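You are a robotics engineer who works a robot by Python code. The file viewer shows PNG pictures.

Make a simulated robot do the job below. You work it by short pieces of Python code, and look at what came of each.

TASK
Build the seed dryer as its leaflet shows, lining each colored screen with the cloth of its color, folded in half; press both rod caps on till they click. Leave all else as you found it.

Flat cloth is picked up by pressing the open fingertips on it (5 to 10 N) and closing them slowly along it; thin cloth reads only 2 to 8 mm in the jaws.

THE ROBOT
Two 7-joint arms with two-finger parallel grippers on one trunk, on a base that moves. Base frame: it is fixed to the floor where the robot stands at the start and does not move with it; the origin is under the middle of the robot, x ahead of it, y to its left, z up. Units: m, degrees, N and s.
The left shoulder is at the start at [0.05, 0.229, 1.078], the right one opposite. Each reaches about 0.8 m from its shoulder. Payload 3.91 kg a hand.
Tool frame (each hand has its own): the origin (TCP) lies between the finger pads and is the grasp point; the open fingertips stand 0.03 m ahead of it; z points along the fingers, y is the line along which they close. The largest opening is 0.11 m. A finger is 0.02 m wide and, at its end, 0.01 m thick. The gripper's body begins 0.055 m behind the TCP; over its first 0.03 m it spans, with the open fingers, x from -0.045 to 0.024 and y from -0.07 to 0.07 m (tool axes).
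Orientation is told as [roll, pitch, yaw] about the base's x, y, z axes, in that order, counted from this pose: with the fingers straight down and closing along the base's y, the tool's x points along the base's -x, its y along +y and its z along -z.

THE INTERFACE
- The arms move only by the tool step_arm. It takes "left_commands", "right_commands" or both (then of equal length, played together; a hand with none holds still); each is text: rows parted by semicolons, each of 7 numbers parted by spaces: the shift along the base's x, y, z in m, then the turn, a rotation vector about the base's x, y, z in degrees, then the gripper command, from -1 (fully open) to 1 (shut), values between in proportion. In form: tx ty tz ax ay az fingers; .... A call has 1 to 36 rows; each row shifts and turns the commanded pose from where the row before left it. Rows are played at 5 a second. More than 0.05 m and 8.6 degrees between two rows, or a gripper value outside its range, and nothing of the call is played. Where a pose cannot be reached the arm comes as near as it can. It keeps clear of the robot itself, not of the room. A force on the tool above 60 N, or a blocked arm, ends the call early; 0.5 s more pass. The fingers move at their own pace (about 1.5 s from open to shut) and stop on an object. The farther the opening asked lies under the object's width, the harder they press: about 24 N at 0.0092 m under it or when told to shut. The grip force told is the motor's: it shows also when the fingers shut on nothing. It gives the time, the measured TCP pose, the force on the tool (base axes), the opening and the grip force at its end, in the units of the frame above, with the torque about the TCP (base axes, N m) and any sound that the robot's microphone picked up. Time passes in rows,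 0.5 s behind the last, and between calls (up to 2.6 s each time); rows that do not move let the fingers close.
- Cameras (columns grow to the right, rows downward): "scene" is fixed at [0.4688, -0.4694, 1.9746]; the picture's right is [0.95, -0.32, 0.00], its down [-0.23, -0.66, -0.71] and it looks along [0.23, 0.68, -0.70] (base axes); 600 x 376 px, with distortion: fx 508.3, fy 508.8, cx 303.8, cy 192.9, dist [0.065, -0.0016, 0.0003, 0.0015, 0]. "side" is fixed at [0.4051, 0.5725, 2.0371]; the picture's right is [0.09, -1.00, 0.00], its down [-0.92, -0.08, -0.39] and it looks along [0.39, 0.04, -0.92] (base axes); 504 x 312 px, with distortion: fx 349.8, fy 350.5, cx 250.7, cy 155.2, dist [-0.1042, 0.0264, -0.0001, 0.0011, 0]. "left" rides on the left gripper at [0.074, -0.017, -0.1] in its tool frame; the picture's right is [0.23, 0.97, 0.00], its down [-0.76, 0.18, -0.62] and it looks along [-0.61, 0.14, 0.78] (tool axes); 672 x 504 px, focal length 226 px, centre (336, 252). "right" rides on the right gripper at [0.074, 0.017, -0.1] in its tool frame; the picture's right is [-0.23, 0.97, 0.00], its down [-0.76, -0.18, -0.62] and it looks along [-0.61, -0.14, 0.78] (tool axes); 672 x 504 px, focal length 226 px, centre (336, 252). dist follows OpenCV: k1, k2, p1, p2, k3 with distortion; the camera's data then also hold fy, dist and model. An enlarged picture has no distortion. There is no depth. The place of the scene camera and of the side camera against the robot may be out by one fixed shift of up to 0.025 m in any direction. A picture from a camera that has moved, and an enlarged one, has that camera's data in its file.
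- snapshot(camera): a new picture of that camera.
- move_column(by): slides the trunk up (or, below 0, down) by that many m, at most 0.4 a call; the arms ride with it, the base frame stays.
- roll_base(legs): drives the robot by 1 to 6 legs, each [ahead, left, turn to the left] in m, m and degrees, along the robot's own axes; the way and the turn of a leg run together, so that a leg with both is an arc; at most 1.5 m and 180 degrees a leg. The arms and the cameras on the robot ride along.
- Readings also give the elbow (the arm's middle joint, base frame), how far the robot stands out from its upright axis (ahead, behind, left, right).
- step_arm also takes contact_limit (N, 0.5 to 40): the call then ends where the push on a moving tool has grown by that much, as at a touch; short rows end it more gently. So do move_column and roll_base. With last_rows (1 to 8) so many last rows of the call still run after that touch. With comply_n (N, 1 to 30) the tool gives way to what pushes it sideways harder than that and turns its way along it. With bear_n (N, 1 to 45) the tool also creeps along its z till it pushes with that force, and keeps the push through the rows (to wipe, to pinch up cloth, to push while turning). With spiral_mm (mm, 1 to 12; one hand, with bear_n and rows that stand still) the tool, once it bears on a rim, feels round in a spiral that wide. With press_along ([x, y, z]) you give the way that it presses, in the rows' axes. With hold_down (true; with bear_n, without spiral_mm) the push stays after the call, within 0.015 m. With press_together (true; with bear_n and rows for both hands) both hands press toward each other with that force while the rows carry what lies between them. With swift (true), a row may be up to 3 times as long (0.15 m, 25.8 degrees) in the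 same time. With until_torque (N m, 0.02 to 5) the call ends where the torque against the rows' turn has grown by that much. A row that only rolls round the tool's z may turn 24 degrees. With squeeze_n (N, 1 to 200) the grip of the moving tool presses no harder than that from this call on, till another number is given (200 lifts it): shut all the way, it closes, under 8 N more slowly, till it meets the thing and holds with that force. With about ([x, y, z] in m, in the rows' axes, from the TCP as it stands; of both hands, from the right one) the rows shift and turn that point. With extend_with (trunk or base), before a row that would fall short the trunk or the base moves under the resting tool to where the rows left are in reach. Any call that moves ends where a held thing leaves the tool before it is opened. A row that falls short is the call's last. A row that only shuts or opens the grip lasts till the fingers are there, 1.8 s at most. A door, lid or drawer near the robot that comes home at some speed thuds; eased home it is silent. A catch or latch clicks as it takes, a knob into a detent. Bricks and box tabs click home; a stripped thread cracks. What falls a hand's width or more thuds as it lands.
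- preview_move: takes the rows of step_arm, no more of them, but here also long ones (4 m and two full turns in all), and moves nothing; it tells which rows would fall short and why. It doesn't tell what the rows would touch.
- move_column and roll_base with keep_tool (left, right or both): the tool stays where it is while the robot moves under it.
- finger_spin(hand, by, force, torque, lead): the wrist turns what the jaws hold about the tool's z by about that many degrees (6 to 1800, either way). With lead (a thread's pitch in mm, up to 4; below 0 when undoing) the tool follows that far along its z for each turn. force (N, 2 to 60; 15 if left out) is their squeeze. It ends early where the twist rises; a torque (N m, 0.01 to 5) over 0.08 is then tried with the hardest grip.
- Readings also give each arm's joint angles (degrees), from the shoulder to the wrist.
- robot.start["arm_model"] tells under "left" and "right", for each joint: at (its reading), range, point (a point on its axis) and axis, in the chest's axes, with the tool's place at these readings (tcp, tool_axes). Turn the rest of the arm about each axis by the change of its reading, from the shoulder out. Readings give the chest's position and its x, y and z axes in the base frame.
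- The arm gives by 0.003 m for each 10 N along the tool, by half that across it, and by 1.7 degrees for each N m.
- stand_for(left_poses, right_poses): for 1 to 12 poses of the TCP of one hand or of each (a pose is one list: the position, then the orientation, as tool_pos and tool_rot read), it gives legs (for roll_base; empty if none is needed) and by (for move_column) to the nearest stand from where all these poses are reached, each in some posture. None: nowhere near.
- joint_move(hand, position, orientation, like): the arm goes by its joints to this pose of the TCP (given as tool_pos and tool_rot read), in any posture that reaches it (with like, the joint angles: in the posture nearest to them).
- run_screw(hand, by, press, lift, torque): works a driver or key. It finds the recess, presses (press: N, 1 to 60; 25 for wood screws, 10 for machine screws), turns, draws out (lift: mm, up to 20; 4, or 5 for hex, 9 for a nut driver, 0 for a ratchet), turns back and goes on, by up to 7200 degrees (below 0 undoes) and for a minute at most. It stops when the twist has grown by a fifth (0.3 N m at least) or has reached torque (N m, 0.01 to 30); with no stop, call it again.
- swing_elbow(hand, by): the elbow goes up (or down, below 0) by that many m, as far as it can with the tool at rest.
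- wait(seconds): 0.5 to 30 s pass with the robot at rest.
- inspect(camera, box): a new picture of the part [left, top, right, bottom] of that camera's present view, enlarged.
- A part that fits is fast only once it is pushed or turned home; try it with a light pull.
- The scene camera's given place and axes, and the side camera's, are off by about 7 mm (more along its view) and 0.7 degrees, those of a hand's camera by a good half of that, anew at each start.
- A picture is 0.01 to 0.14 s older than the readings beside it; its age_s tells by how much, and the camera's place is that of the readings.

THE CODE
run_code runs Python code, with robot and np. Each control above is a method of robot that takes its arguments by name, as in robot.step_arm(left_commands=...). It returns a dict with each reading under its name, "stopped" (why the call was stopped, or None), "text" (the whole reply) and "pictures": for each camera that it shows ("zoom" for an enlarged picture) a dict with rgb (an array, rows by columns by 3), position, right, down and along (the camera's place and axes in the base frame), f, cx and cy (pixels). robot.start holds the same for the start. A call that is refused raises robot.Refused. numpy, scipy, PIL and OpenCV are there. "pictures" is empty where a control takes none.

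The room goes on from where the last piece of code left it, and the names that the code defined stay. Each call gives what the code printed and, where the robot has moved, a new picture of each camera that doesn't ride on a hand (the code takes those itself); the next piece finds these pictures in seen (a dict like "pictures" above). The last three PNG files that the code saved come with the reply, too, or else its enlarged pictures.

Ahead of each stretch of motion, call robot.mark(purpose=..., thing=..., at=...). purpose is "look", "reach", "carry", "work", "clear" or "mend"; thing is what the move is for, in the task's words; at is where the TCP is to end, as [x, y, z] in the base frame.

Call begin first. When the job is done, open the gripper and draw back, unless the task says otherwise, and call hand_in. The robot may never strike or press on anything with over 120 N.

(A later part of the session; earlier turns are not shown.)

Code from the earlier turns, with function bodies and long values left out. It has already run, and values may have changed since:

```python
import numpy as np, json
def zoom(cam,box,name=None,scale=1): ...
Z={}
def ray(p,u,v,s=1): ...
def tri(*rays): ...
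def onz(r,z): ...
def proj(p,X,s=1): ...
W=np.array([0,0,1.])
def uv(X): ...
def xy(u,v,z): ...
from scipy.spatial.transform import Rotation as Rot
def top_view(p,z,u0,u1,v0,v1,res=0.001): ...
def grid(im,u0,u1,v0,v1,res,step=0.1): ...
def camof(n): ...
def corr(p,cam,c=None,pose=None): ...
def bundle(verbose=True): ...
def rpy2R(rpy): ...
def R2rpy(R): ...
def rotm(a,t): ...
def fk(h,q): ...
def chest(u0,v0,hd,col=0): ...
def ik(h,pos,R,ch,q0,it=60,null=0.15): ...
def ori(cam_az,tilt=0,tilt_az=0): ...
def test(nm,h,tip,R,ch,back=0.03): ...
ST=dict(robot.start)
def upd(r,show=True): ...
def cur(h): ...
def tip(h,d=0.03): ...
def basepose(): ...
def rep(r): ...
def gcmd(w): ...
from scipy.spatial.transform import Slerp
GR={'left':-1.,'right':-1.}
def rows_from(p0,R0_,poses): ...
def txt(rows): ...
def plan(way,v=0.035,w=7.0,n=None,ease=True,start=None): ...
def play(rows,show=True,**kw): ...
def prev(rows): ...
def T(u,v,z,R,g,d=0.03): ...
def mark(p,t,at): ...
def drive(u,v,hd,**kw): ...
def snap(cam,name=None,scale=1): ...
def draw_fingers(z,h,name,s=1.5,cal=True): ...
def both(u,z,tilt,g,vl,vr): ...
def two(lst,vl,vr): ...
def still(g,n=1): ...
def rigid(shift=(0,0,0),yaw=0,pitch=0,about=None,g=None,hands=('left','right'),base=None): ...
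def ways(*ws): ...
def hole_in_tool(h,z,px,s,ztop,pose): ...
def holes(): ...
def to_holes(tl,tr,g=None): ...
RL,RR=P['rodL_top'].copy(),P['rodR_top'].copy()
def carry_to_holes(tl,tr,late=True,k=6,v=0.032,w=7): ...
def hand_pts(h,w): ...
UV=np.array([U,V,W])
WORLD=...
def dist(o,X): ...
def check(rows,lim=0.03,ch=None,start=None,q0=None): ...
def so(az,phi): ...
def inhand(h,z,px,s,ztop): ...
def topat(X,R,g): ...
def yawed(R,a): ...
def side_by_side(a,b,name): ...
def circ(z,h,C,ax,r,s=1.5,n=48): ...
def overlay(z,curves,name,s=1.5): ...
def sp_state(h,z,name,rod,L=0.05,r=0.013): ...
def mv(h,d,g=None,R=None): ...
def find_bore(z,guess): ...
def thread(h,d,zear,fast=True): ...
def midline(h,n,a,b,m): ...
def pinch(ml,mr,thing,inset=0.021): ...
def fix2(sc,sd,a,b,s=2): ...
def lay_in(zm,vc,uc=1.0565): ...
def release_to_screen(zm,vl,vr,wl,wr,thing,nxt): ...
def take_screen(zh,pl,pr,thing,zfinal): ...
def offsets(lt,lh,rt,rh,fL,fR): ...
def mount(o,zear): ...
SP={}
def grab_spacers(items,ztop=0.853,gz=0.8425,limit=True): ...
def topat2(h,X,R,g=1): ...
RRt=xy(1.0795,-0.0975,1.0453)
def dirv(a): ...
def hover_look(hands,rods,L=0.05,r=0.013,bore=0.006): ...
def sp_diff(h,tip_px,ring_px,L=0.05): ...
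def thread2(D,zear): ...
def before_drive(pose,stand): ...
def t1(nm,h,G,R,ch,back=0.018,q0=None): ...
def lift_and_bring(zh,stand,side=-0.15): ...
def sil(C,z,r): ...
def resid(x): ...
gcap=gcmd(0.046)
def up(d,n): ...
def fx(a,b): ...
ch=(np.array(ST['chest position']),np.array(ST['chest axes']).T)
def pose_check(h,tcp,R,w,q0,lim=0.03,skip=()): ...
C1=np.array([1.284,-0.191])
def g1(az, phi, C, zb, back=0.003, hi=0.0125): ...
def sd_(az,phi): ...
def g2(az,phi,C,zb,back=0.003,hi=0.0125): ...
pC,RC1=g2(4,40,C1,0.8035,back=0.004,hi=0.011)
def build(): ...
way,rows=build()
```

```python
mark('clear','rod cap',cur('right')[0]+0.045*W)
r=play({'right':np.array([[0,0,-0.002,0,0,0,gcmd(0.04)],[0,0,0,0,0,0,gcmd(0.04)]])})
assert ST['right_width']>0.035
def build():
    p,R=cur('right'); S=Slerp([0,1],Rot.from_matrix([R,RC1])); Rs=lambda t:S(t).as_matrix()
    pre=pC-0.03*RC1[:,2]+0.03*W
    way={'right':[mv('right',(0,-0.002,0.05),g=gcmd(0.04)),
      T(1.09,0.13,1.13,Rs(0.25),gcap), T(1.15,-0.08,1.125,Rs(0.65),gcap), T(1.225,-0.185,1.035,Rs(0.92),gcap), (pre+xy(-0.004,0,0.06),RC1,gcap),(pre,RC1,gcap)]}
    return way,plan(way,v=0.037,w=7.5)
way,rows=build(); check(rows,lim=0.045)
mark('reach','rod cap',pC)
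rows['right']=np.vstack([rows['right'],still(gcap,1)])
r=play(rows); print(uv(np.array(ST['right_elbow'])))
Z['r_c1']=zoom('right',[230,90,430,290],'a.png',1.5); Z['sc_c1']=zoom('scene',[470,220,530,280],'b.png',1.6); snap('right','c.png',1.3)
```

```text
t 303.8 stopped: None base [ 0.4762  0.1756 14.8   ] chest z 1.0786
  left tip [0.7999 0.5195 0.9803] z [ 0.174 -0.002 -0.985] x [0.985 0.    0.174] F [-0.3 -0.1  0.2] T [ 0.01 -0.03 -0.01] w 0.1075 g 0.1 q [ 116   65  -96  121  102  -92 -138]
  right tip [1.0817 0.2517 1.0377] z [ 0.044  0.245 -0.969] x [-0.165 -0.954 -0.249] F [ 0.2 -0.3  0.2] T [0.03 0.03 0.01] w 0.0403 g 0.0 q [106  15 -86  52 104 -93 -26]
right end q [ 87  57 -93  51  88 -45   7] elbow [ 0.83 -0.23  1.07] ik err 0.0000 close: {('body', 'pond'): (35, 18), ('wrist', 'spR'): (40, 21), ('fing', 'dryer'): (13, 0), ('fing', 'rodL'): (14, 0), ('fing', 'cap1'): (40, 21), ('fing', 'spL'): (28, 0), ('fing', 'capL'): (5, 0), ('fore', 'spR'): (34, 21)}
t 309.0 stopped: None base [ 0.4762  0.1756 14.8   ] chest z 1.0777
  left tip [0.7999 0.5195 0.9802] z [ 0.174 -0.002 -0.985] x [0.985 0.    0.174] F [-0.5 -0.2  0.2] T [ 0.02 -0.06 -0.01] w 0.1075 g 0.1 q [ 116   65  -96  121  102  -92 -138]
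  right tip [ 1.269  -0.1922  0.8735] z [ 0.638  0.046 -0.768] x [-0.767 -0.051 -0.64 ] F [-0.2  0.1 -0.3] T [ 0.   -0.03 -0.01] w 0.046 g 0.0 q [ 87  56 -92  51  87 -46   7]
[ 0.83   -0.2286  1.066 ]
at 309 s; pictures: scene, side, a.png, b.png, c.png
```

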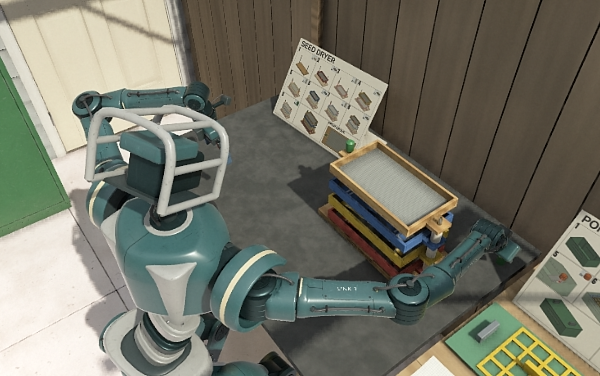

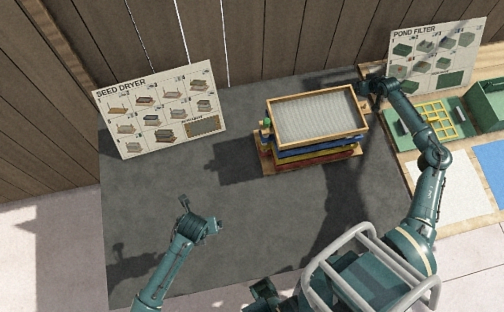

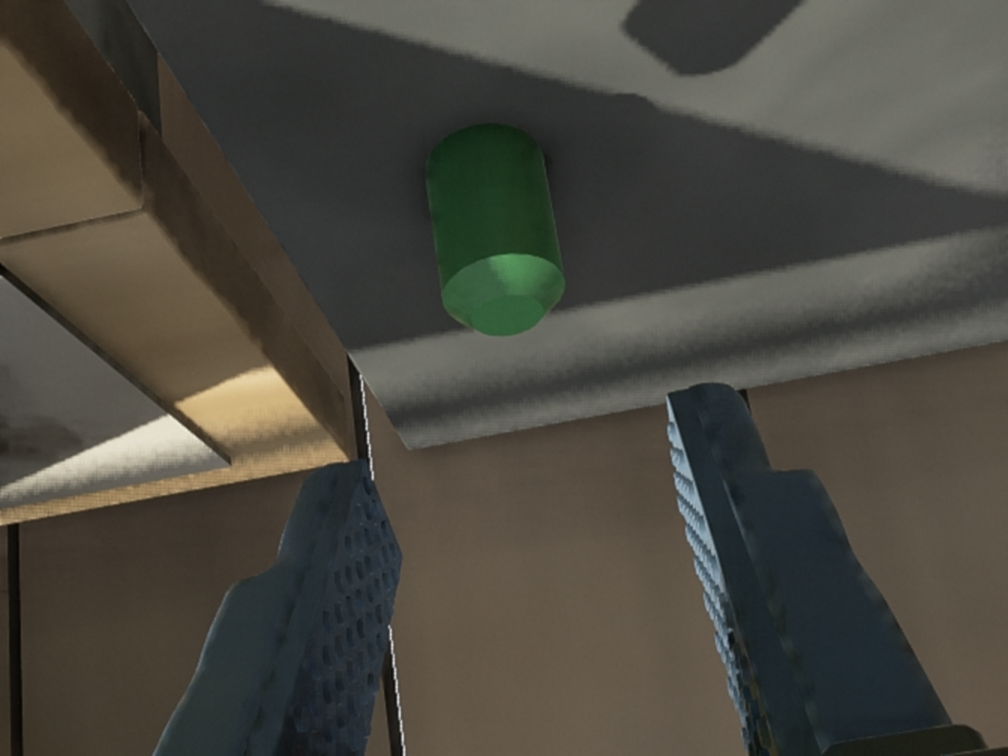

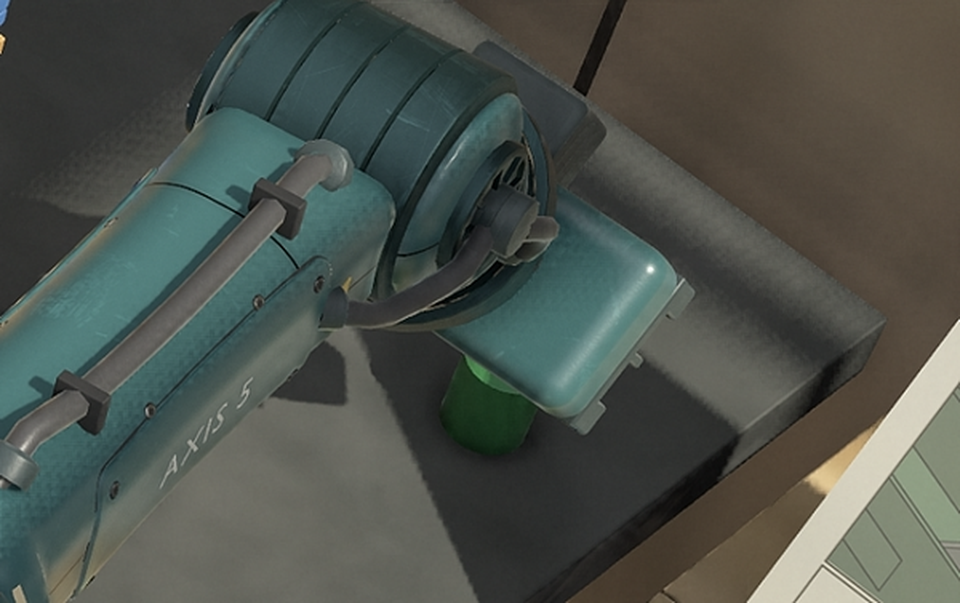

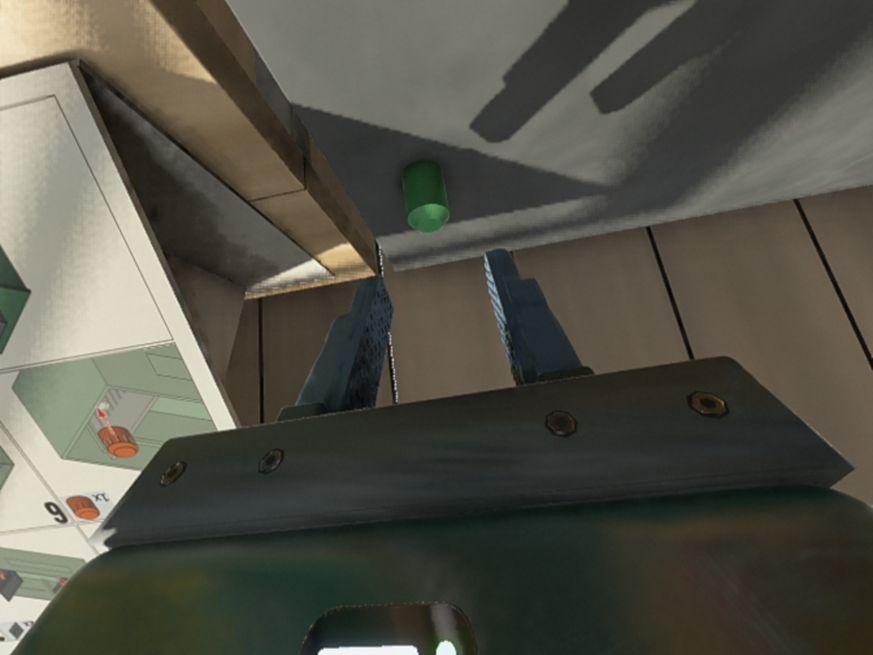

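```python
z=Z['r_c1']; c=corr(z,'right')
for zt in [0.8335,0.8365,0.839]:
    X=onz(ray(c,507,315,1.5),zt); ring=circ(z,'right',X-0.005*W,W,0.012,1.5); bot=circ(z,'right',X-0.033*W,W,0.012,1.5)
    print(zt,uv(X),'ring x',ring[:,0].min().round(),ring[:,0].max().round(),'ring top y',ring[:,1].min().round(),'bot x',bot[:,0].min().round(),bot[:,0].max().round(),'apex',bot[:,1].min().round())
X=onz(ray(c,507,315,1.5),0.8365)
overlay(z,[circ(z,'right',X,W,0.007,1.5),circ(z,'right',X-0.005*W,W,0.012,1.5),circ(z,'right',X-0.033*W,W,0.012,1.5)],'a.png',1.5)
```

```text
0.8335 [ 1.2897 -0.1925  0.8335] ring x 443.0 563.0 ring top y 254.0 bot x 426.0 541.0 apex 127.0
0.8365 [ 1.2849 -0.1923  0.8365] ring x 441.0 565.0 ring top y 252.0 bot x 423.0 542.0 apex 121.0
0.839 [ 1.2808 -0.1922  0.839 ] ring x 439.0 566.0 ring top y 250.0 bot x 421.0 543.0 apex 115.0
at 309 s; pictures: a.png
```

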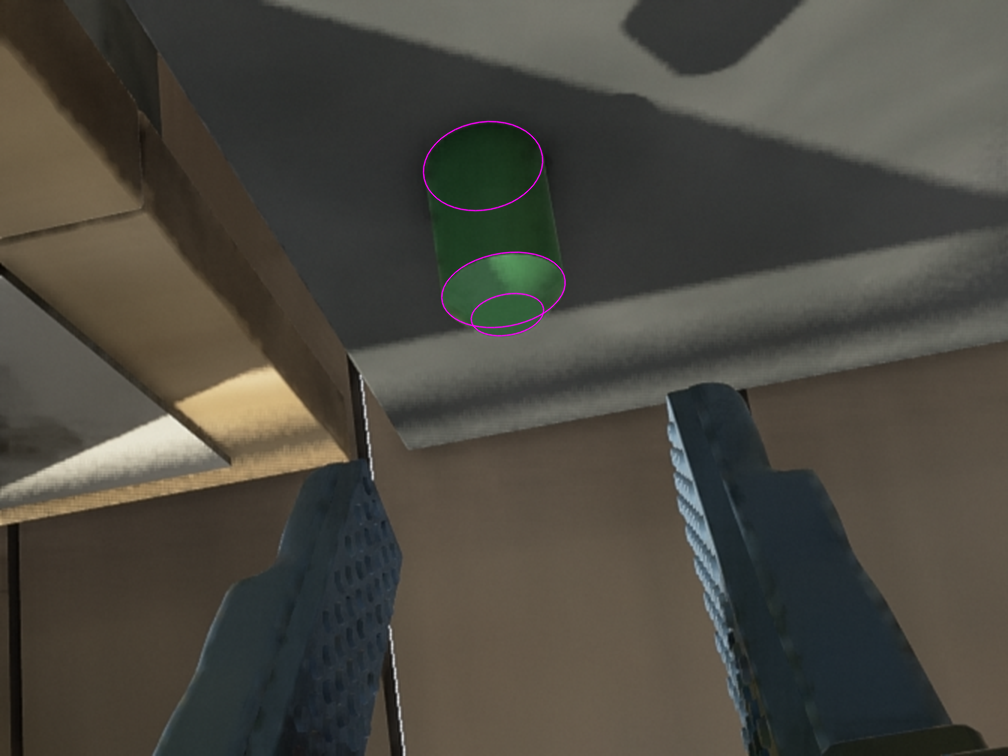

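```python
pC,RC1=g2(4,40,(1.287,-0.191),0.802,back=0.001,hi=0.011)
way={'right':[(pC-0.008*RC1[:,2]+0.006*W,RC1,gcap),(pC,RC1,gcap)]}
rows=plan(way,v=0.015,n=6); check(rows,lim=0.04); print(prev(rows)['text'])
mark('reach','rod cap',pC)
rows['right']=np.vstack([rows['right'],still(gcap,1)])
r=play(rows)
if not r['stopped'] and np.linalg.norm(cur('right')[0]-pC)<0.003 and np.linalg.norm(ST['right_contact_force'])<3:
    r=play({'right':still(1,1)})
Z['right_in']=zoom('right',[270,130,410,270],'a.png',1.5)
```

```text
right end q [ 79  46 -89  33  95 -41  -5] elbow [ 0.86 -0.18  1.04] ik err 0.0000 close: {('body', 'pond'): (35, 0), ('wrist', 'spR'): (38, 3), ('fing', 'table'): (8, 5), ('fing', 'cap1'): (9, 3), ('fore', 'spR'): (23, 5)}
preview 6 rows: every row is in reach
every row is in reach
t 310.6 stopped: None base [ 0.4762  0.1756 14.8   ] chest z 1.0777
  left tip [0.7999 0.5195 0.9802] z [ 0.174 -0.002 -0.985] x [0.985 0.    0.174] F [-0.5 -0.2  0.2] T [ 0.02 -0.06 -0.01] w 0.1075 g 0.0 q [ 116   65  -96  121  102  -92 -138]
  right tip [ 1.2934 -0.1908  0.8198] z [ 0.643  0.043 -0.765] x [-0.763 -0.053 -0.644] F [-0.3 -0.  -0.1] T [ 0.01 -0.04  0.  ] w 0.046 g 0.1 q [ 79  47 -87  33  93 -41  -5]
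t 311.4 stopped: None base [ 0.4762  0.1756 14.8   ] chest z 1.0777
  left tip [0.7999 0.5195 0.9802] z [ 0.174 -0.002 -0.985] x [0.985 0.    0.174] F [-0.5 -0.2  0.1] T [ 0.01 -0.06 -0.01] w 0.1075 g 0.1 q [ 116   65  -96  121  102  -92 -138]
  right tip [ 1.2934 -0.1904  0.8198] z [ 0.643  0.043 -0.765] x [-0.763 -0.053 -0.644] F [-0.2 -0.   0.1] T [ 0.   -0.03 -0.02] w 0.0224 g 23.7 q [ 79  47 -87  33  93 -41  -4]
at 311 s; pictures: scene, side, a.png
```

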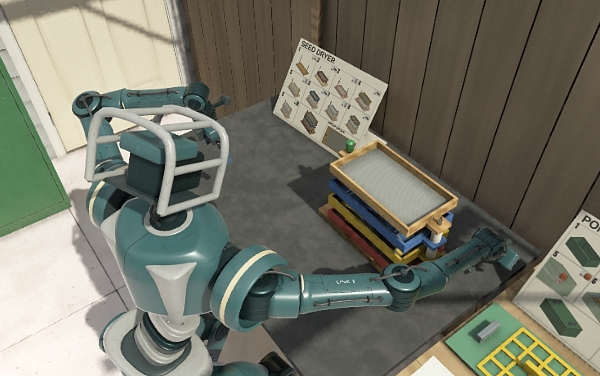

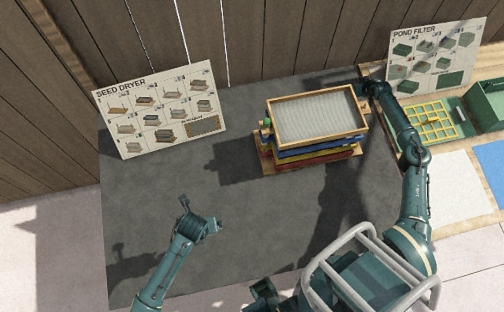

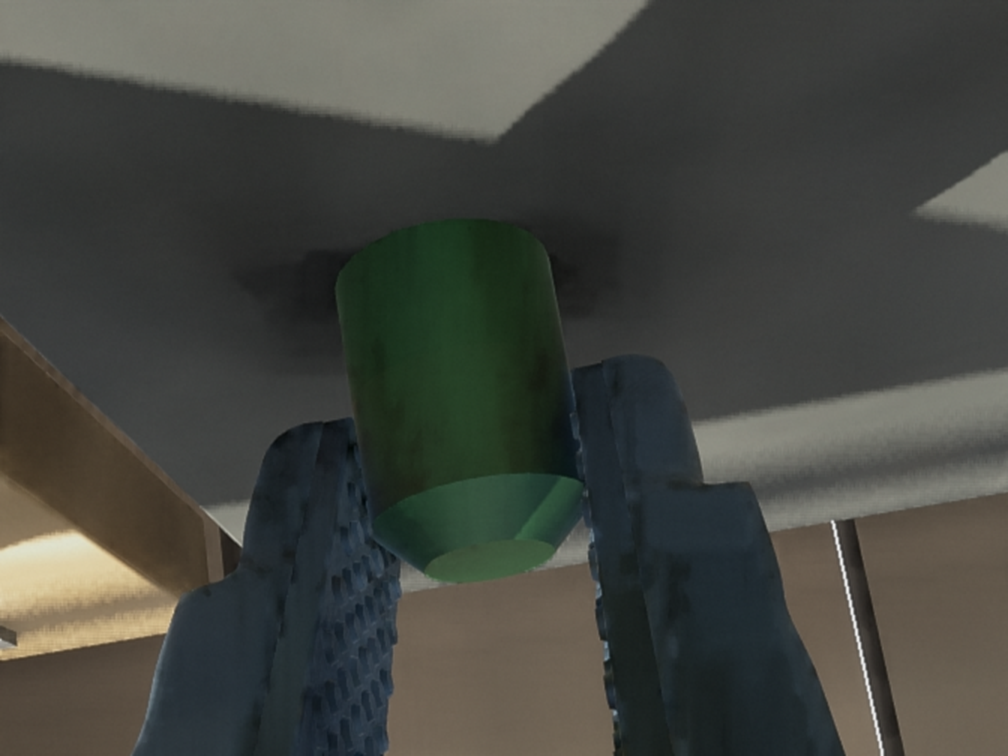

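```python
z=Z['right_in']; c=corr(z,'right')
for zt in [0.8335,0.835,0.8365]:
    X=onz(ray(c,490,561,1.5),zt); ring=circ(z,'right',X-0.005*W,W,0.012,1.5); bot=circ(z,'right',X-0.033*W,W,0.012,1.5)
    print(zt,uv(X),'ring x',ring[:,0].min().round(),ring[:,0].max().round(),'ring top y',ring[:,1].min().round(),'bot x',bot[:,0].min().round(),bot[:,0].max().round(),'apex',bot[:,1].min().round())
X=onz(ray(c,490,561,1.5),0.835)
overlay(z,[circ(z,'right',X,W,0.007,1.5),circ(z,'right',X-0.005*W,W,0.012,1.5),circ(z,'right',X-0.033*W,W,0.012,1.5)],'a.png',1.5)
```

```text
0.8335 [ 1.2941 -0.1921  0.8335] ring x 379.0 588.0 ring top y 479.0 bot x 348.0 548.0 apex 240.0
0.835 [ 1.2892 -0.1918  0.835 ] ring x 374.0 591.0 ring top y 475.0 bot x 342.0 550.0 apex 227.0
0.8365 [ 1.2842 -0.1916  0.8365] ring x 370.0 596.0 ring top y 471.0 bot x 337.0 553.0 apex 213.0
at 311 s; pictures: a.png
```

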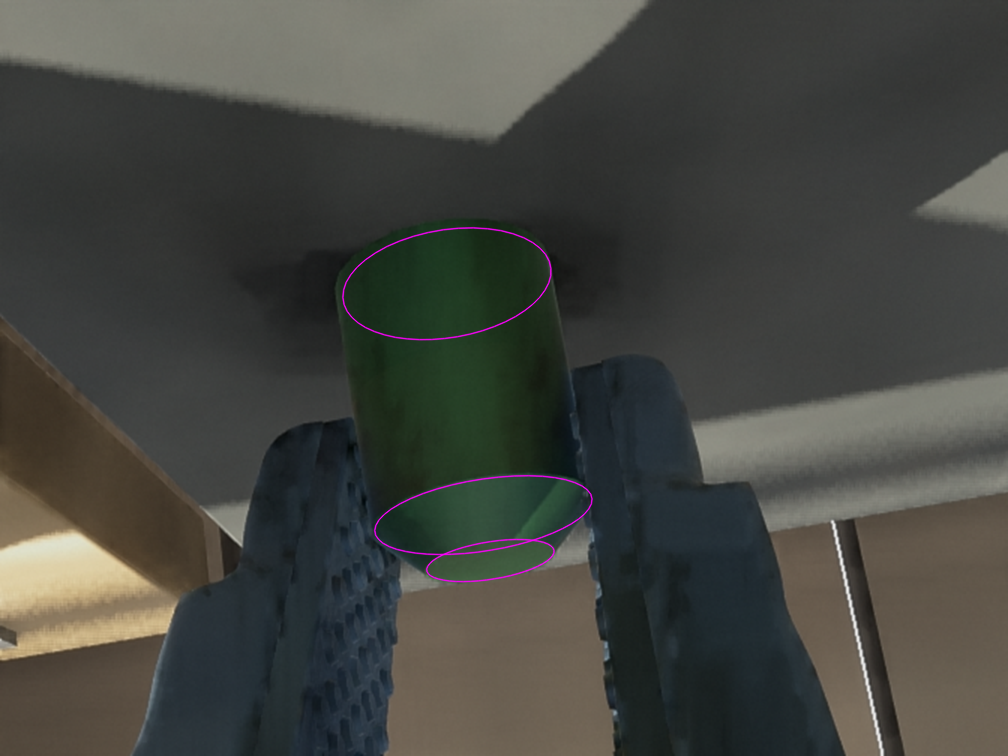

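```python
SP['right']=inhand('right',Z['right_in'],(490,561),1.5,0.8357); print(SP['right'])
WORLD.pop('cap1',None)
RG1=cur('right')[1].copy(); RP=yawed(RG1,42)
topR=xy(1.0815,-0.0975,1.0453+0.010+0.033)
way={'right':[mv('right',(-0.008,0,0.04)), topat2('right',xy(1.24,-0.19,0.98),yawed(RG1,8)), topat2('right',xy(1.16,-0.16,1.10),yawed(RG1,28)), topat2('right',topR+xy(0.012,-0.012,0.02),RP), topat2('right',topR,RP)]}
rows=plan(way,v=0.035,w=6); print(len(rows['right'])); check(rows,lim=0.045); print(prev(rows)['text'])
p,R=cur('right')
for rw in rows['right']:
    p=p+rw[:3]; R=Rot.from_rotvec(np.radians(rw[3:6])).as_matrix()@R; print(uv(p+R@(SP['right'][0]-0.033*SP['right'][1])))
pe,Re,_=topat2('right',xy(1.0815,-0.0975,1.0615),RP); pose_check('right',pe,Re,0.034,[97,78,-72,92,102,-78,-15],lim=0.04)
```

```text
(array([-0.0052, -0.0009,  0.0135]), array([-0.6441, -0.0013, -0.7649]))
14
right end q [107  77 -80  90 105 -78 -16] elbow [ 0.74 -0.3   1.11] ik err 0.0000 close: {('body', 'spR'): (43, 4), ('body', 'pond'): (30, 4), ('wrist', 'spR'): (38, 0), ('fing', 'table'): (20, 0), ('fing', 'dryer'): (28, 13), ('fing', 'rodR'): (20, 13), ('fing', 'spR'): (44, 13), ('fore', 'rodR'): (44, 0), ('fore', 'spR'): (25, 0)}
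preview 14 rows: every row is in reach
every row is in reach
[ 1.2849 -0.1917  0.8142]
[ 1.2798 -0.1917  0.8386]
[ 1.2707 -0.192   0.8706]
[ 1.2591 -0.1927  0.9023]
[ 1.2462 -0.1917  0.933 ]
[ 1.2327 -0.1871  0.9634]
[ 1.2171 -0.1811  0.9976]
[ 1.1993 -0.1744  1.0305]
[ 1.1791 -0.1669  1.0559]
[ 1.1565 -0.1585  1.0678]
[ 1.128  -0.1395  1.0726]
[ 1.1002 -0.1156  1.0751]
[ 1.0862 -0.1026  1.0671]
[ 1.0815 -0.0975  1.0553]
  q [ 91  79 -67  92 103 -76 -16] e 0.000/0 el [ 0.74 -0.31  1.09] {('fing', 'dryer'): 1, ('fing', 'rodR'): 9, ('fing', 'spR'): 17}
at 311 s; pictures: scene, side
```

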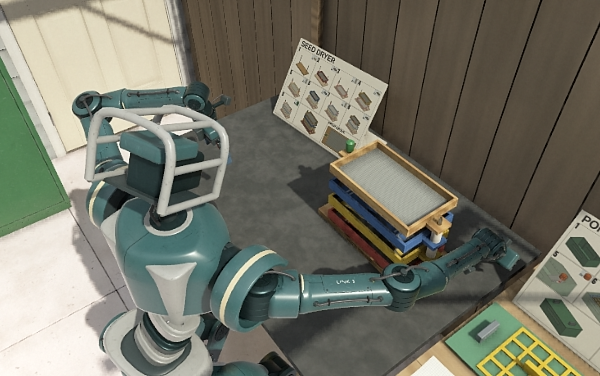

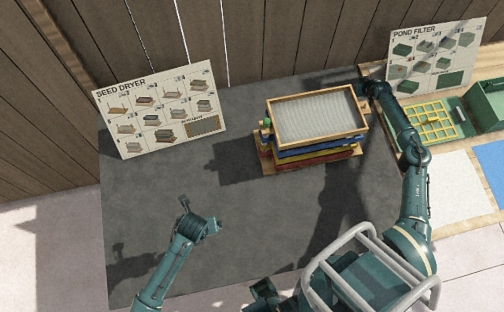

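```python
RP=yawed(RG1,56)
way={'right':[mv('right',(-0.008,0,0.04)), topat2('right',xy(1.24,-0.187,0.98),yawed(RG1,8)), topat2('right',xy(1.16,-0.155,1.10),yawed(RG1,34)), topat2('right',topR+xy(0.012,-0.012,0.02),yawed(RG1,53)), topat2('right',topR,RP)]}
rows=plan(way,v=0.033,w=6); print(len(rows['right'])); check(rows,lim=0.045); t_=prev(rows)['text']
pe,Re,_=topat2('right',xy(1.0815,-0.0975,1.0615),RP); pose_check('right',pe,Re,0.032,[97,78,-72,92,102,-78,-15],lim=0.04)
assert 'every row' in t_
mark('carry','rod cap',pe)
rows['right']=np.vstack([rows['right'],still(1,2)])
r=play(rows)
z=zoom('right',[270,110,410,250]); Z['right_hv']=z
p,R=cur('right'); tp=p+R@SP['right'][0]; ax=R@SP['right'][1]; print('top',uv(tp),'axis',uv(ax))
overlay(z,[circ(z,'right',tp,ax,0.007,1.5),circ(z,'right',tp-0.005*ax,ax,0.012,1.5),circ(z,'right',tp-0.033*ax,ax,0.012,1.5),circ(z,'right',RRt,W,0.0023,1.5),circ(z,'right',RRt-0.0238*W,W,0.005,1.5)],'a.png',1.5)
z3=zoom('scene',[428,195,456,227]); z4=zoom('side',[356,88,378,112]); Z['sc_R3']=z3; Z['sd_R3']=z4
top=RR+xy(0,0,0.043)
for zz,h,nm in [(z3,'scene','b.png'),(z4,'side','c.png')]:
    overlay(zz,[circ(zz,h,top,W,0.007,2),circ(zz,h,top-0.005*W,W,0.012,2),circ(zz,h,top-0.033*W,W,0.012,2),circ(zz,h,RR,W,0.0023,2),circ(zz,h,RR-0.0238*W,W,0.005,2)],nm,2)
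```

```text
15
right end q [105  74 -78  81 113 -83 -34] elbow [ 0.76 -0.3   1.11] ik err 0.0000 close: {('body', 'spR'): (41, 4), ('body', 'pond'): (32, 3), ('wrist', 'spR'): (38, 0), ('fing', 'table'): (20, 0), ('fing', 'dryer'): (29, 14), ('fing', 'rodR'): (20, 14), ('fing', 'spR'): (44, 14), ('fore', 'rodR'): (44, 0), ('fore', 'spR'): (25, 0)}
preview 15 rows: every row is in reach
  q [ 91  75 -65  84 111 -82 -34] e 0.000/0 el [ 0.75 -0.3   1.09] {('fing', 'dryer'): 6, ('fing', 'rodR'): 8, ('fing', 'spR'): 17}
t 314.9 stopped: None base [ 0.4762  0.1756 14.8   ] chest z 1.0785
  left tip [0.7999 0.5195 0.9802] z [ 0.174 -0.002 -0.985] x [0.985 0.    0.174] F [-0.3  0.1  0.1] T [-0.02 -0.05 -0.01] w 0.1075 g 0.0 q [ 116   65  -96  121  102  -92 -138]
  right tip [ 1.0843 -0.0919  1.0719] z [ 0.318  0.559 -0.766] x [-0.384 -0.663 -0.643] F [ 0.1 -0.3  0. ] T [0.02 0.03 0.03] w 0.0224 g 23.7 q [104  74 -77  80 114 -84 -34]
top [ 1.0818 -0.0981  1.0879] axis [ 0.0055 -0.0012  1.    ]
at 315 s; pictures: scene, side, a.png, b.png, c.png
```

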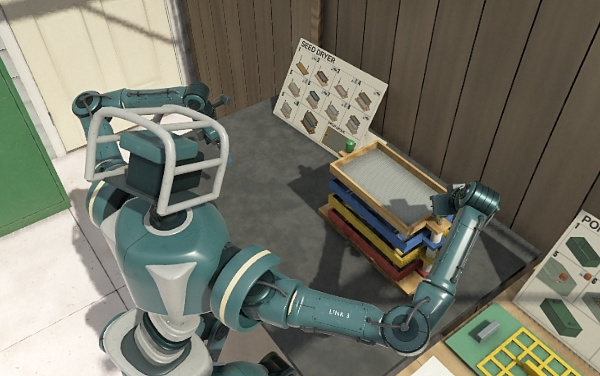

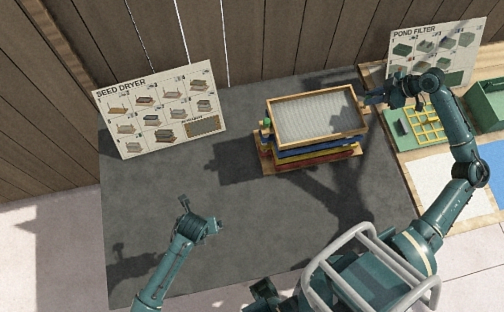

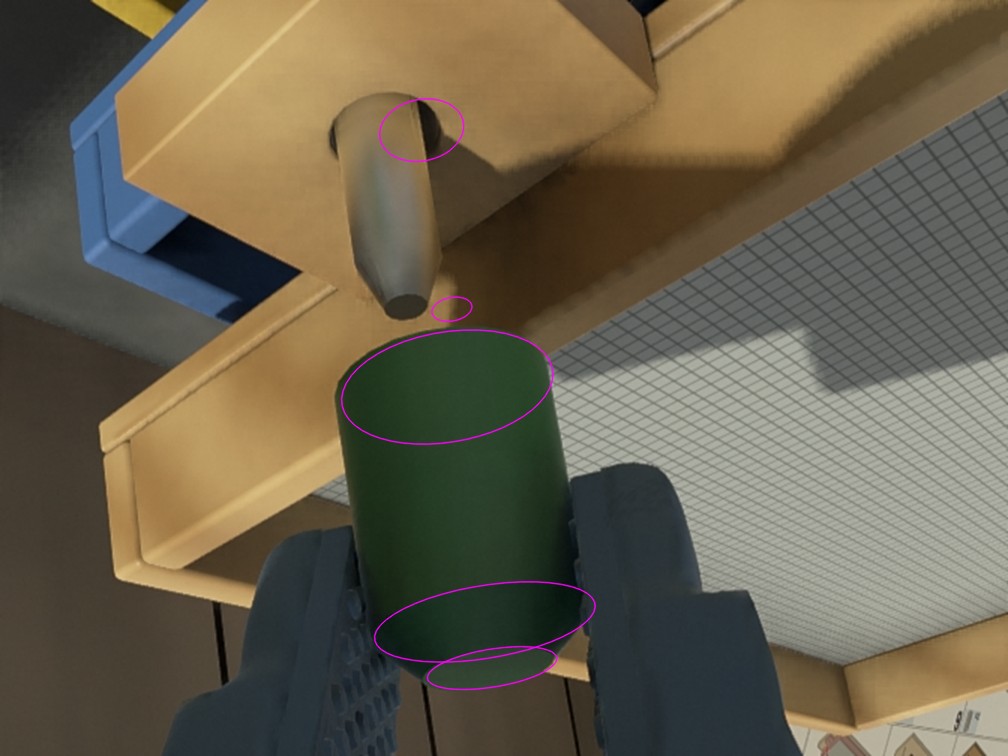

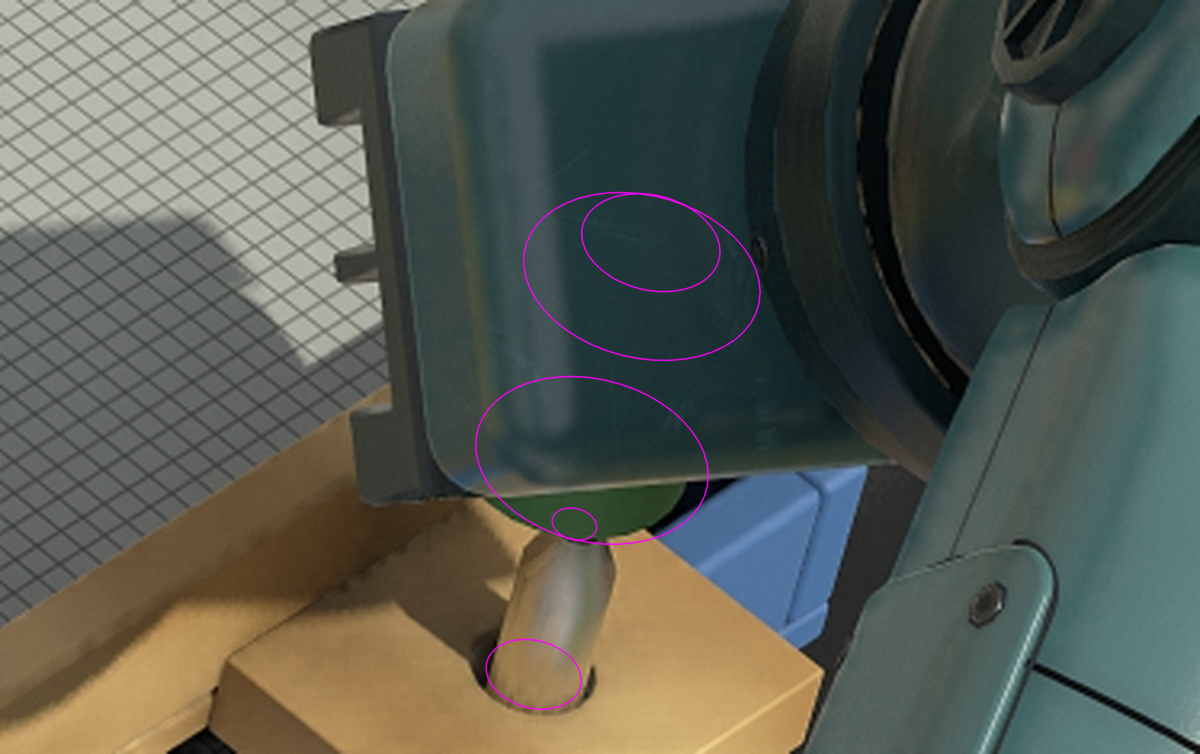

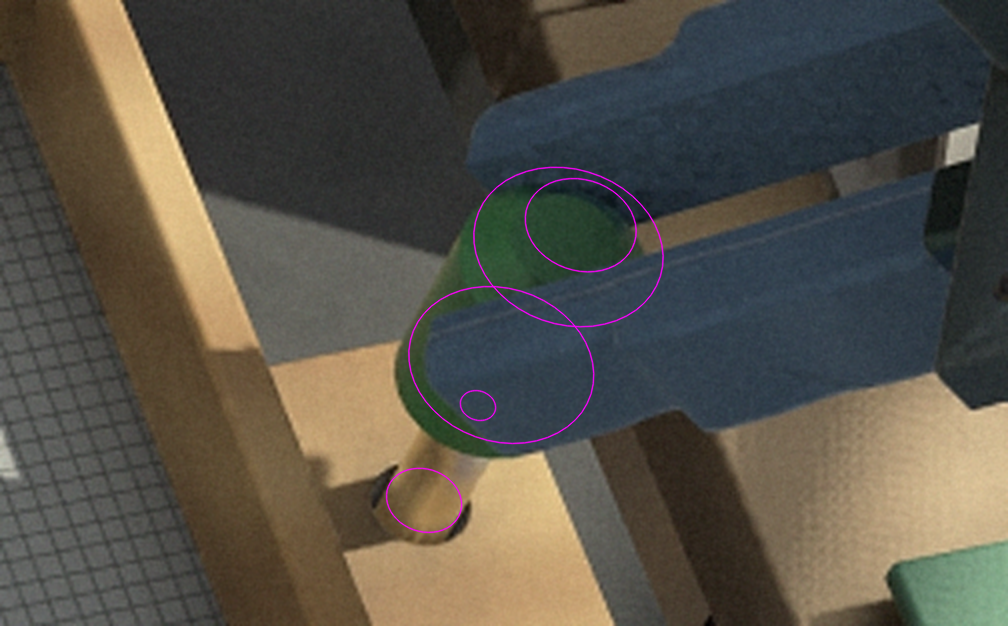

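```python
c=corr(Z['right_hv'],'right')
bot=onz(ray(c,444,385,1.5),(tp-0.033*ax)[2])
for zt in [1.0433,1.0453,1.0473]: print(zt,'hand diff',uv(onz(ray(c,405,306,1.5),zt)-bot))
X,e=fix2('sc_R3','sd_R3',(573,454),(488,379),2); Y,e2=fix2('sc_R3','sd_R3',(582,526),(480,408),2); print(uv(X),e,uv(Y),e2,'diff',uv(Y-X))
zoom('right',[305,150,345,190],'a.png',1.2)
```

```text
1.0433 hand diff [ 0.0033 -0.0005 -0.0116]
1.0453 hand diff [ 0.0014 -0.0029 -0.0096]
1.0473 hand diff [-0.0005 -0.0053 -0.0076]
[ 1.0818 -0.097   1.0548] 0.0004147626098810276 [ 1.083  -0.0995  1.0449] 0.0004427186242822033 diff [ 0.0012 -0.0025 -0.0098]
at 315 s; pictures: a.png
```

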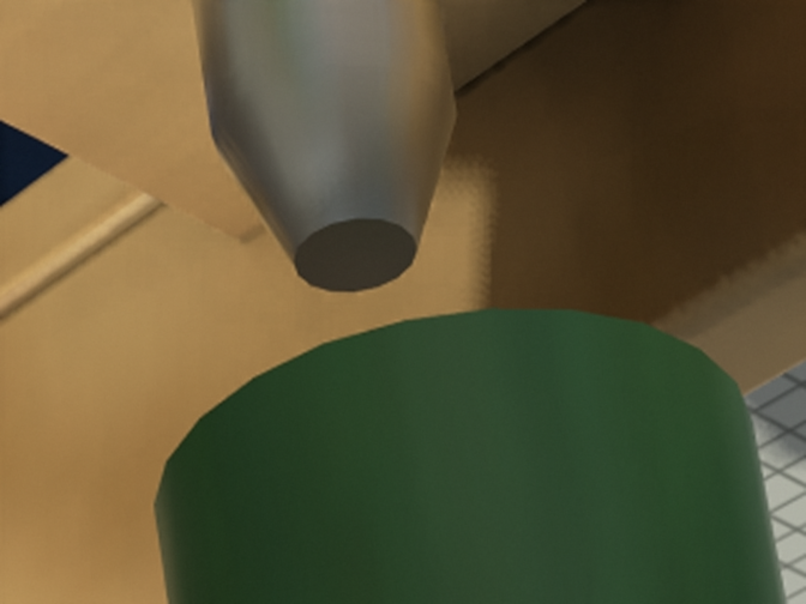

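```python
way={'right':[mv('right',(0.0013,-0.0027,-0.005)),mv('right',(0.0013,-0.0027,-0.030))]}
rows=plan(way,n=8,ease=False)
mark('carry','rod cap',way['right'][-1][0]+0.006*W)
r=play(rows,contact_limit=5); print(r.get('heard'))
p,R=cur('right'); print('top',uv(p+R@SP['right'][0]))
zoom('right',[270,110,410,250],'a.png',1.3); zoom('side',[356,88,378,112],'b.png',1.6)
```

```text
t 317.2 stopped: stopped in row 8 (right hand): the force on the tool changed by as much as was asked; the commanded pose now lies on the row's line, as far along as the tool got base [ 0.4762  0.1756 14.8   ] chest z 1.0778
  left tip [0.7998 0.5195 0.9801] z [ 0.174 -0.002 -0.985] x [0.985 0.    0.174] F [-0.3  0.1  0.1] T [-0.01 -0.04 -0.02] w 0.1075 g 0.1 q [ 116   65  -96  121  102  -92 -138]
  right tip [ 1.0854 -0.0944  1.0493] z [ 0.322  0.561 -0.763] x [-0.381 -0.66  -0.647] F [-0.2 -0.3  0.9] T [0.03 0.   0.01] w 0.0224 g 24.3 q [104  76 -82  82 115 -80 -36]
None
top [ 1.0828 -0.1007  1.0652]
at 317 s; pictures: scene, side, a.png, b.png
```

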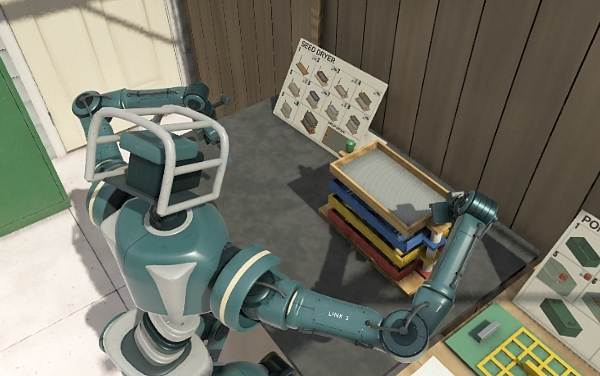

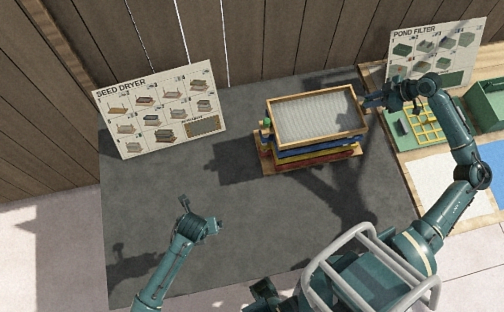

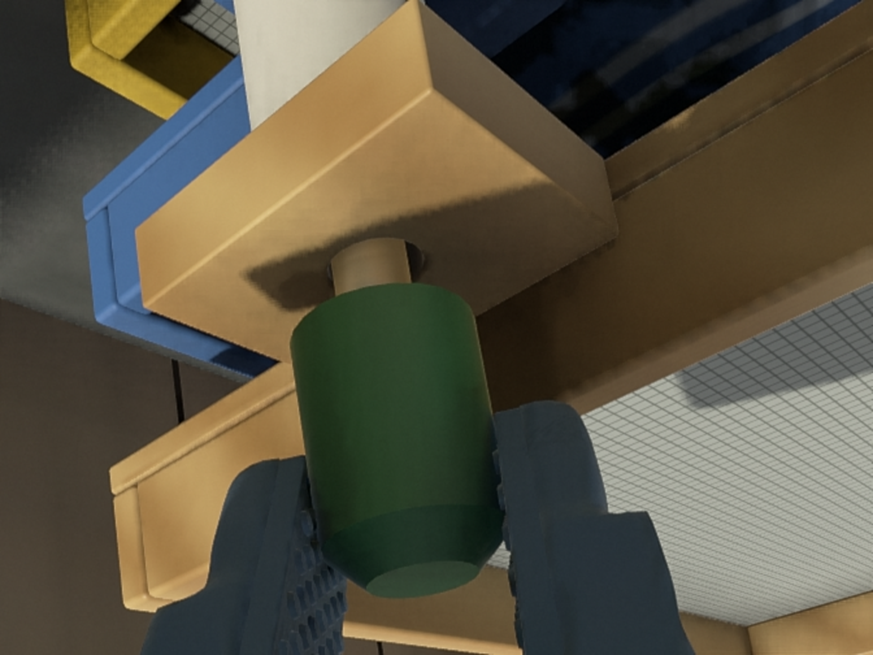

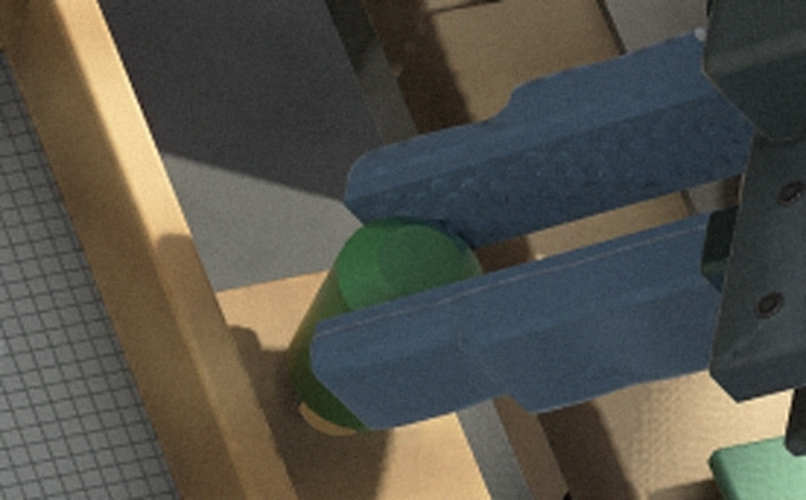

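```python
p,R=cur('right'); pTouch=p.copy(); mark('work','rod cap',p-0.002*W)
r=play({'right':still(1,8)},bear_n=30,press_along=[0,0,-1]); print('heard',r.get('heard'),r.get('right_mean force'))
p,R=cur('right'); print('top',uv(p+R@SP['right'][0]))
zoom('right',[270,110,410,250],'a.png',1.3); zoom('side',[356,88,378,112],'b.png',1.6)
```

```text
t 318.9 stopped: None base [ 0.4762  0.1756 14.8   ] chest z 1.078
  left tip [0.7982 0.5205 0.9803] z [ 0.175 -0.002 -0.985] x [0.985 0.    0.175] F [-0.2 -0.   0.2] T [-0.01 -0.02 -0.01] w 0.1075 g 0.1 q [ 116   65  -96  121  102  -92 -138]
  right tip [ 1.0855 -0.0943  1.0468] z [ 0.348  0.573 -0.742] x [-0.36  -0.649 -0.67 ] F [ 2.5 -2.3 29. ] T [ 0.27 -0.23 -0.03] w 0.0228 g 23.8 q [103  77 -82  84 116 -77 -38]
heard snap [2.35, -0.73, 21.06]
top [ 1.0824 -0.1008  1.0626]
at 319 s; pictures: scene, side, a.png, b.png
```

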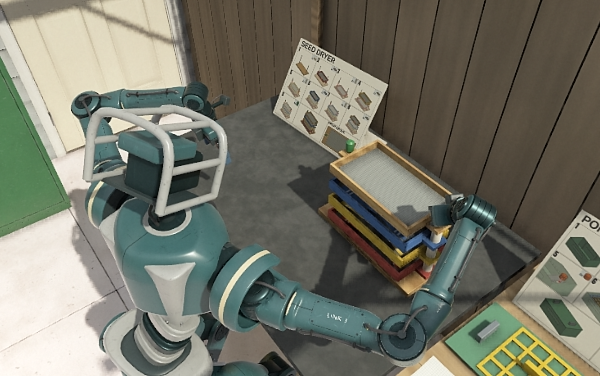

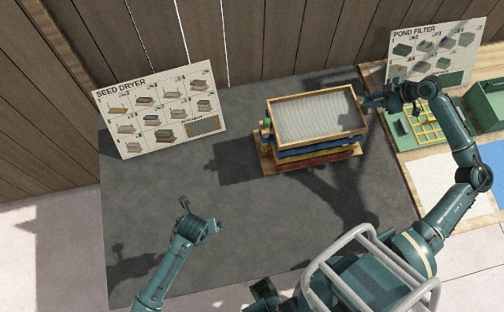

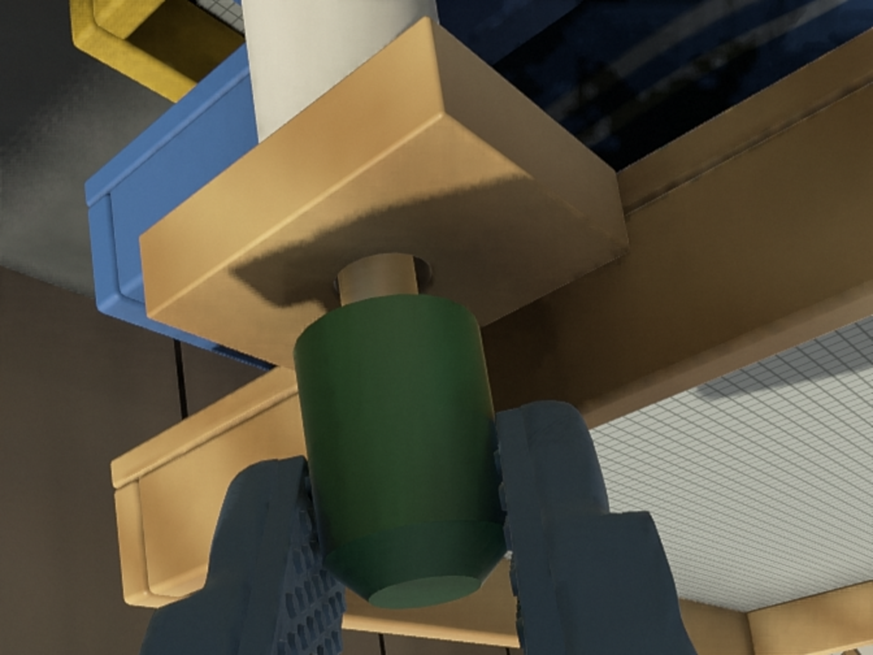

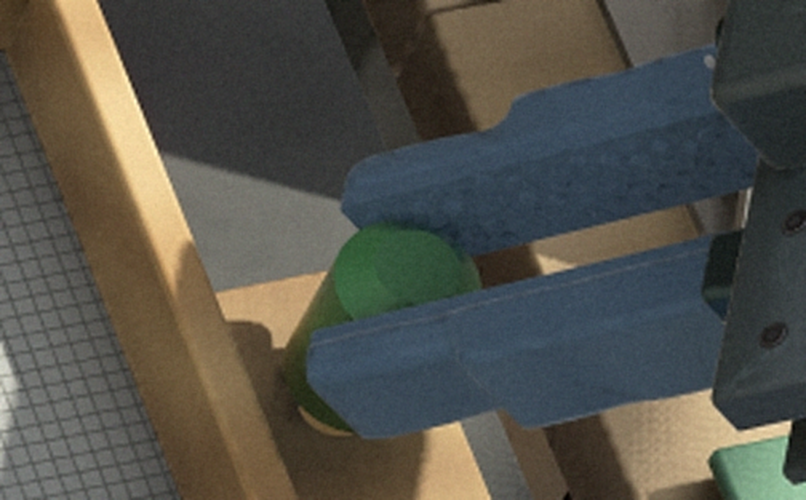

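```python
mark('work','rod cap',cur('right')[0]+0.002*W)
f0=29.5; f1=up(0.010,3); k=(f0-f1)/0.010; print(k)
if f1>-3:
    d=min(0.012,(f1+4)/(k*1.05)); f1=up(d,3)
zoom('right',[270,110,410,250],'a.png',1.3)
```

```text
up 0.01 F [1.3, 0.0, 13.1] tip [ 1.0859 -0.0944  1.0464] None None
1639.9999999999998
up 0.009930313588850177 F [-0.9, -0.1, -2.6] tip [ 1.0859 -0.0943  1.0463] None None
at 321 s; pictures: scene, side, a.png
```

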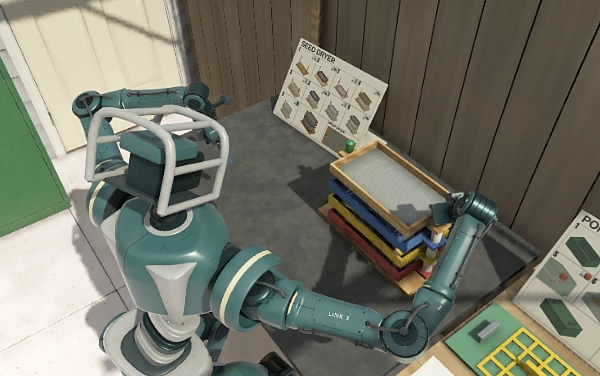

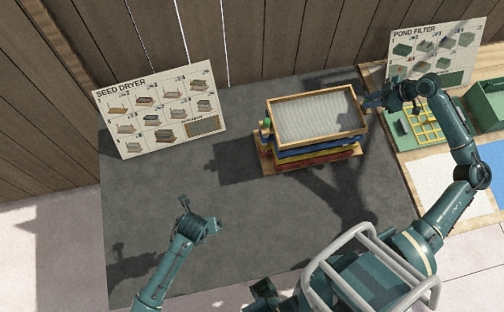

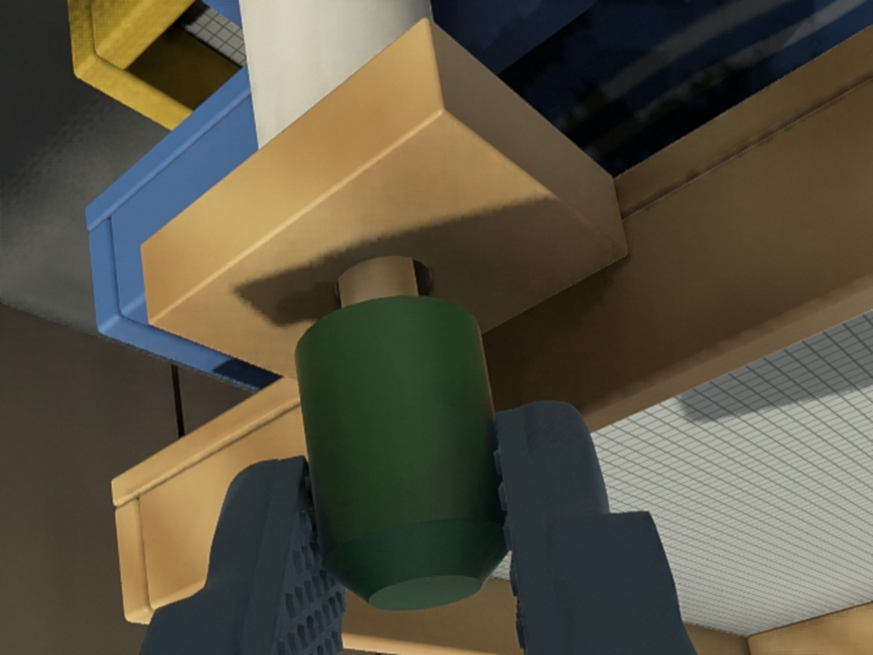

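```python
z0=tip('right')[2]
f1=up(0.0015,1)
assert f1<-3.5 and tip('right')[2]-z0<0.0008
WORLD['capR']=('cyl',1.083,-0.0995,0.012,1.064)
p,R=cur('right'); Rend=sd_(40,22)
mark('clear','rod cap',T(0.87,-0.21,1.05,Rend,-1)[0])
g=gcmd(0.034)
r=play({'right':np.array([[0,0,-0.002,0,0,0,g],[0,0,0,0,0,0,g]])})
assert ST['right_width']>0.030
p,R=cur('right')
way={'right':[(p-0.045*R[:,2],R,g),(p-0.08*R[:,2]+xy(-0.04,-0.015,-0.005),R,gcmd(0.06)),T(0.87,-0.21,1.05,Rend,-1)]}
rows=plan(way,v=0.035); check(rows,lim=0.04); t_=prev(rows)['text']; assert 'every row' in t_
r=play(rows)
```

```text
up 0.0015 F [-1.8, -0.6, -5.7] tip [ 1.0859 -0.0943  1.0462] None None
t 322.1 stopped: None base [ 0.4762  0.1756 14.8   ] chest z 1.0778
  left tip [0.7999 0.5196 0.98  ] z [ 0.174 -0.002 -0.985] x [0.985 0.    0.174] F [-0.2 -0.   0.2] T [ 0.   -0.02  0.  ] w 0.1075 g 0.1 q [ 116   65  -96  121  102  -92 -138]
  right tip [ 1.0855 -0.0947  1.0473] z [ 0.32   0.559 -0.765] x [-0.377 -0.666 -0.644] F [-0.  -0.1  0. ] T [ 0.02 -0.01  0.  ] w 0.0338 g 0.1 q [103  76 -81  82 115 -80 -36]
right end q [ 116  106  -72  115  108 -110  -11] elbow [ 0.6  -0.35  1.05] ik err 0.0000 close: {('fing', 'dryer'): (20, 0), ('fing', 'rodR'): (15, 0), ('fing', 'spR'): (29, 0), ('fing', 'capR'): (4, 0)}
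preview 10 rows: every row is in reach
t 324.4 stopped: None base [ 0.4762  0.1756 14.8   ] chest z 1.0776
  left tip [0.7999 0.5195 0.9801] z [ 0.174 -0.002 -0.985] x [0.985 0.    0.174] F [-0.1 -0.1  0.2] T [-0.   -0.01 -0.01] w 0.1075 g 0.1 q [ 116   65  -96  121  102  -92 -138]
  right tip [ 0.8696 -0.2101  1.0496] z [ 0.29   0.242 -0.926] x [-0.711 -0.593 -0.378] F [ 0.2 -0.4 -0.1] T [0.06 0.03 0.03] w 0.1098 g 0.1 q [ 115  107  -72  115  108 -109  -10]
at 324 s; pictures: scene, side
```

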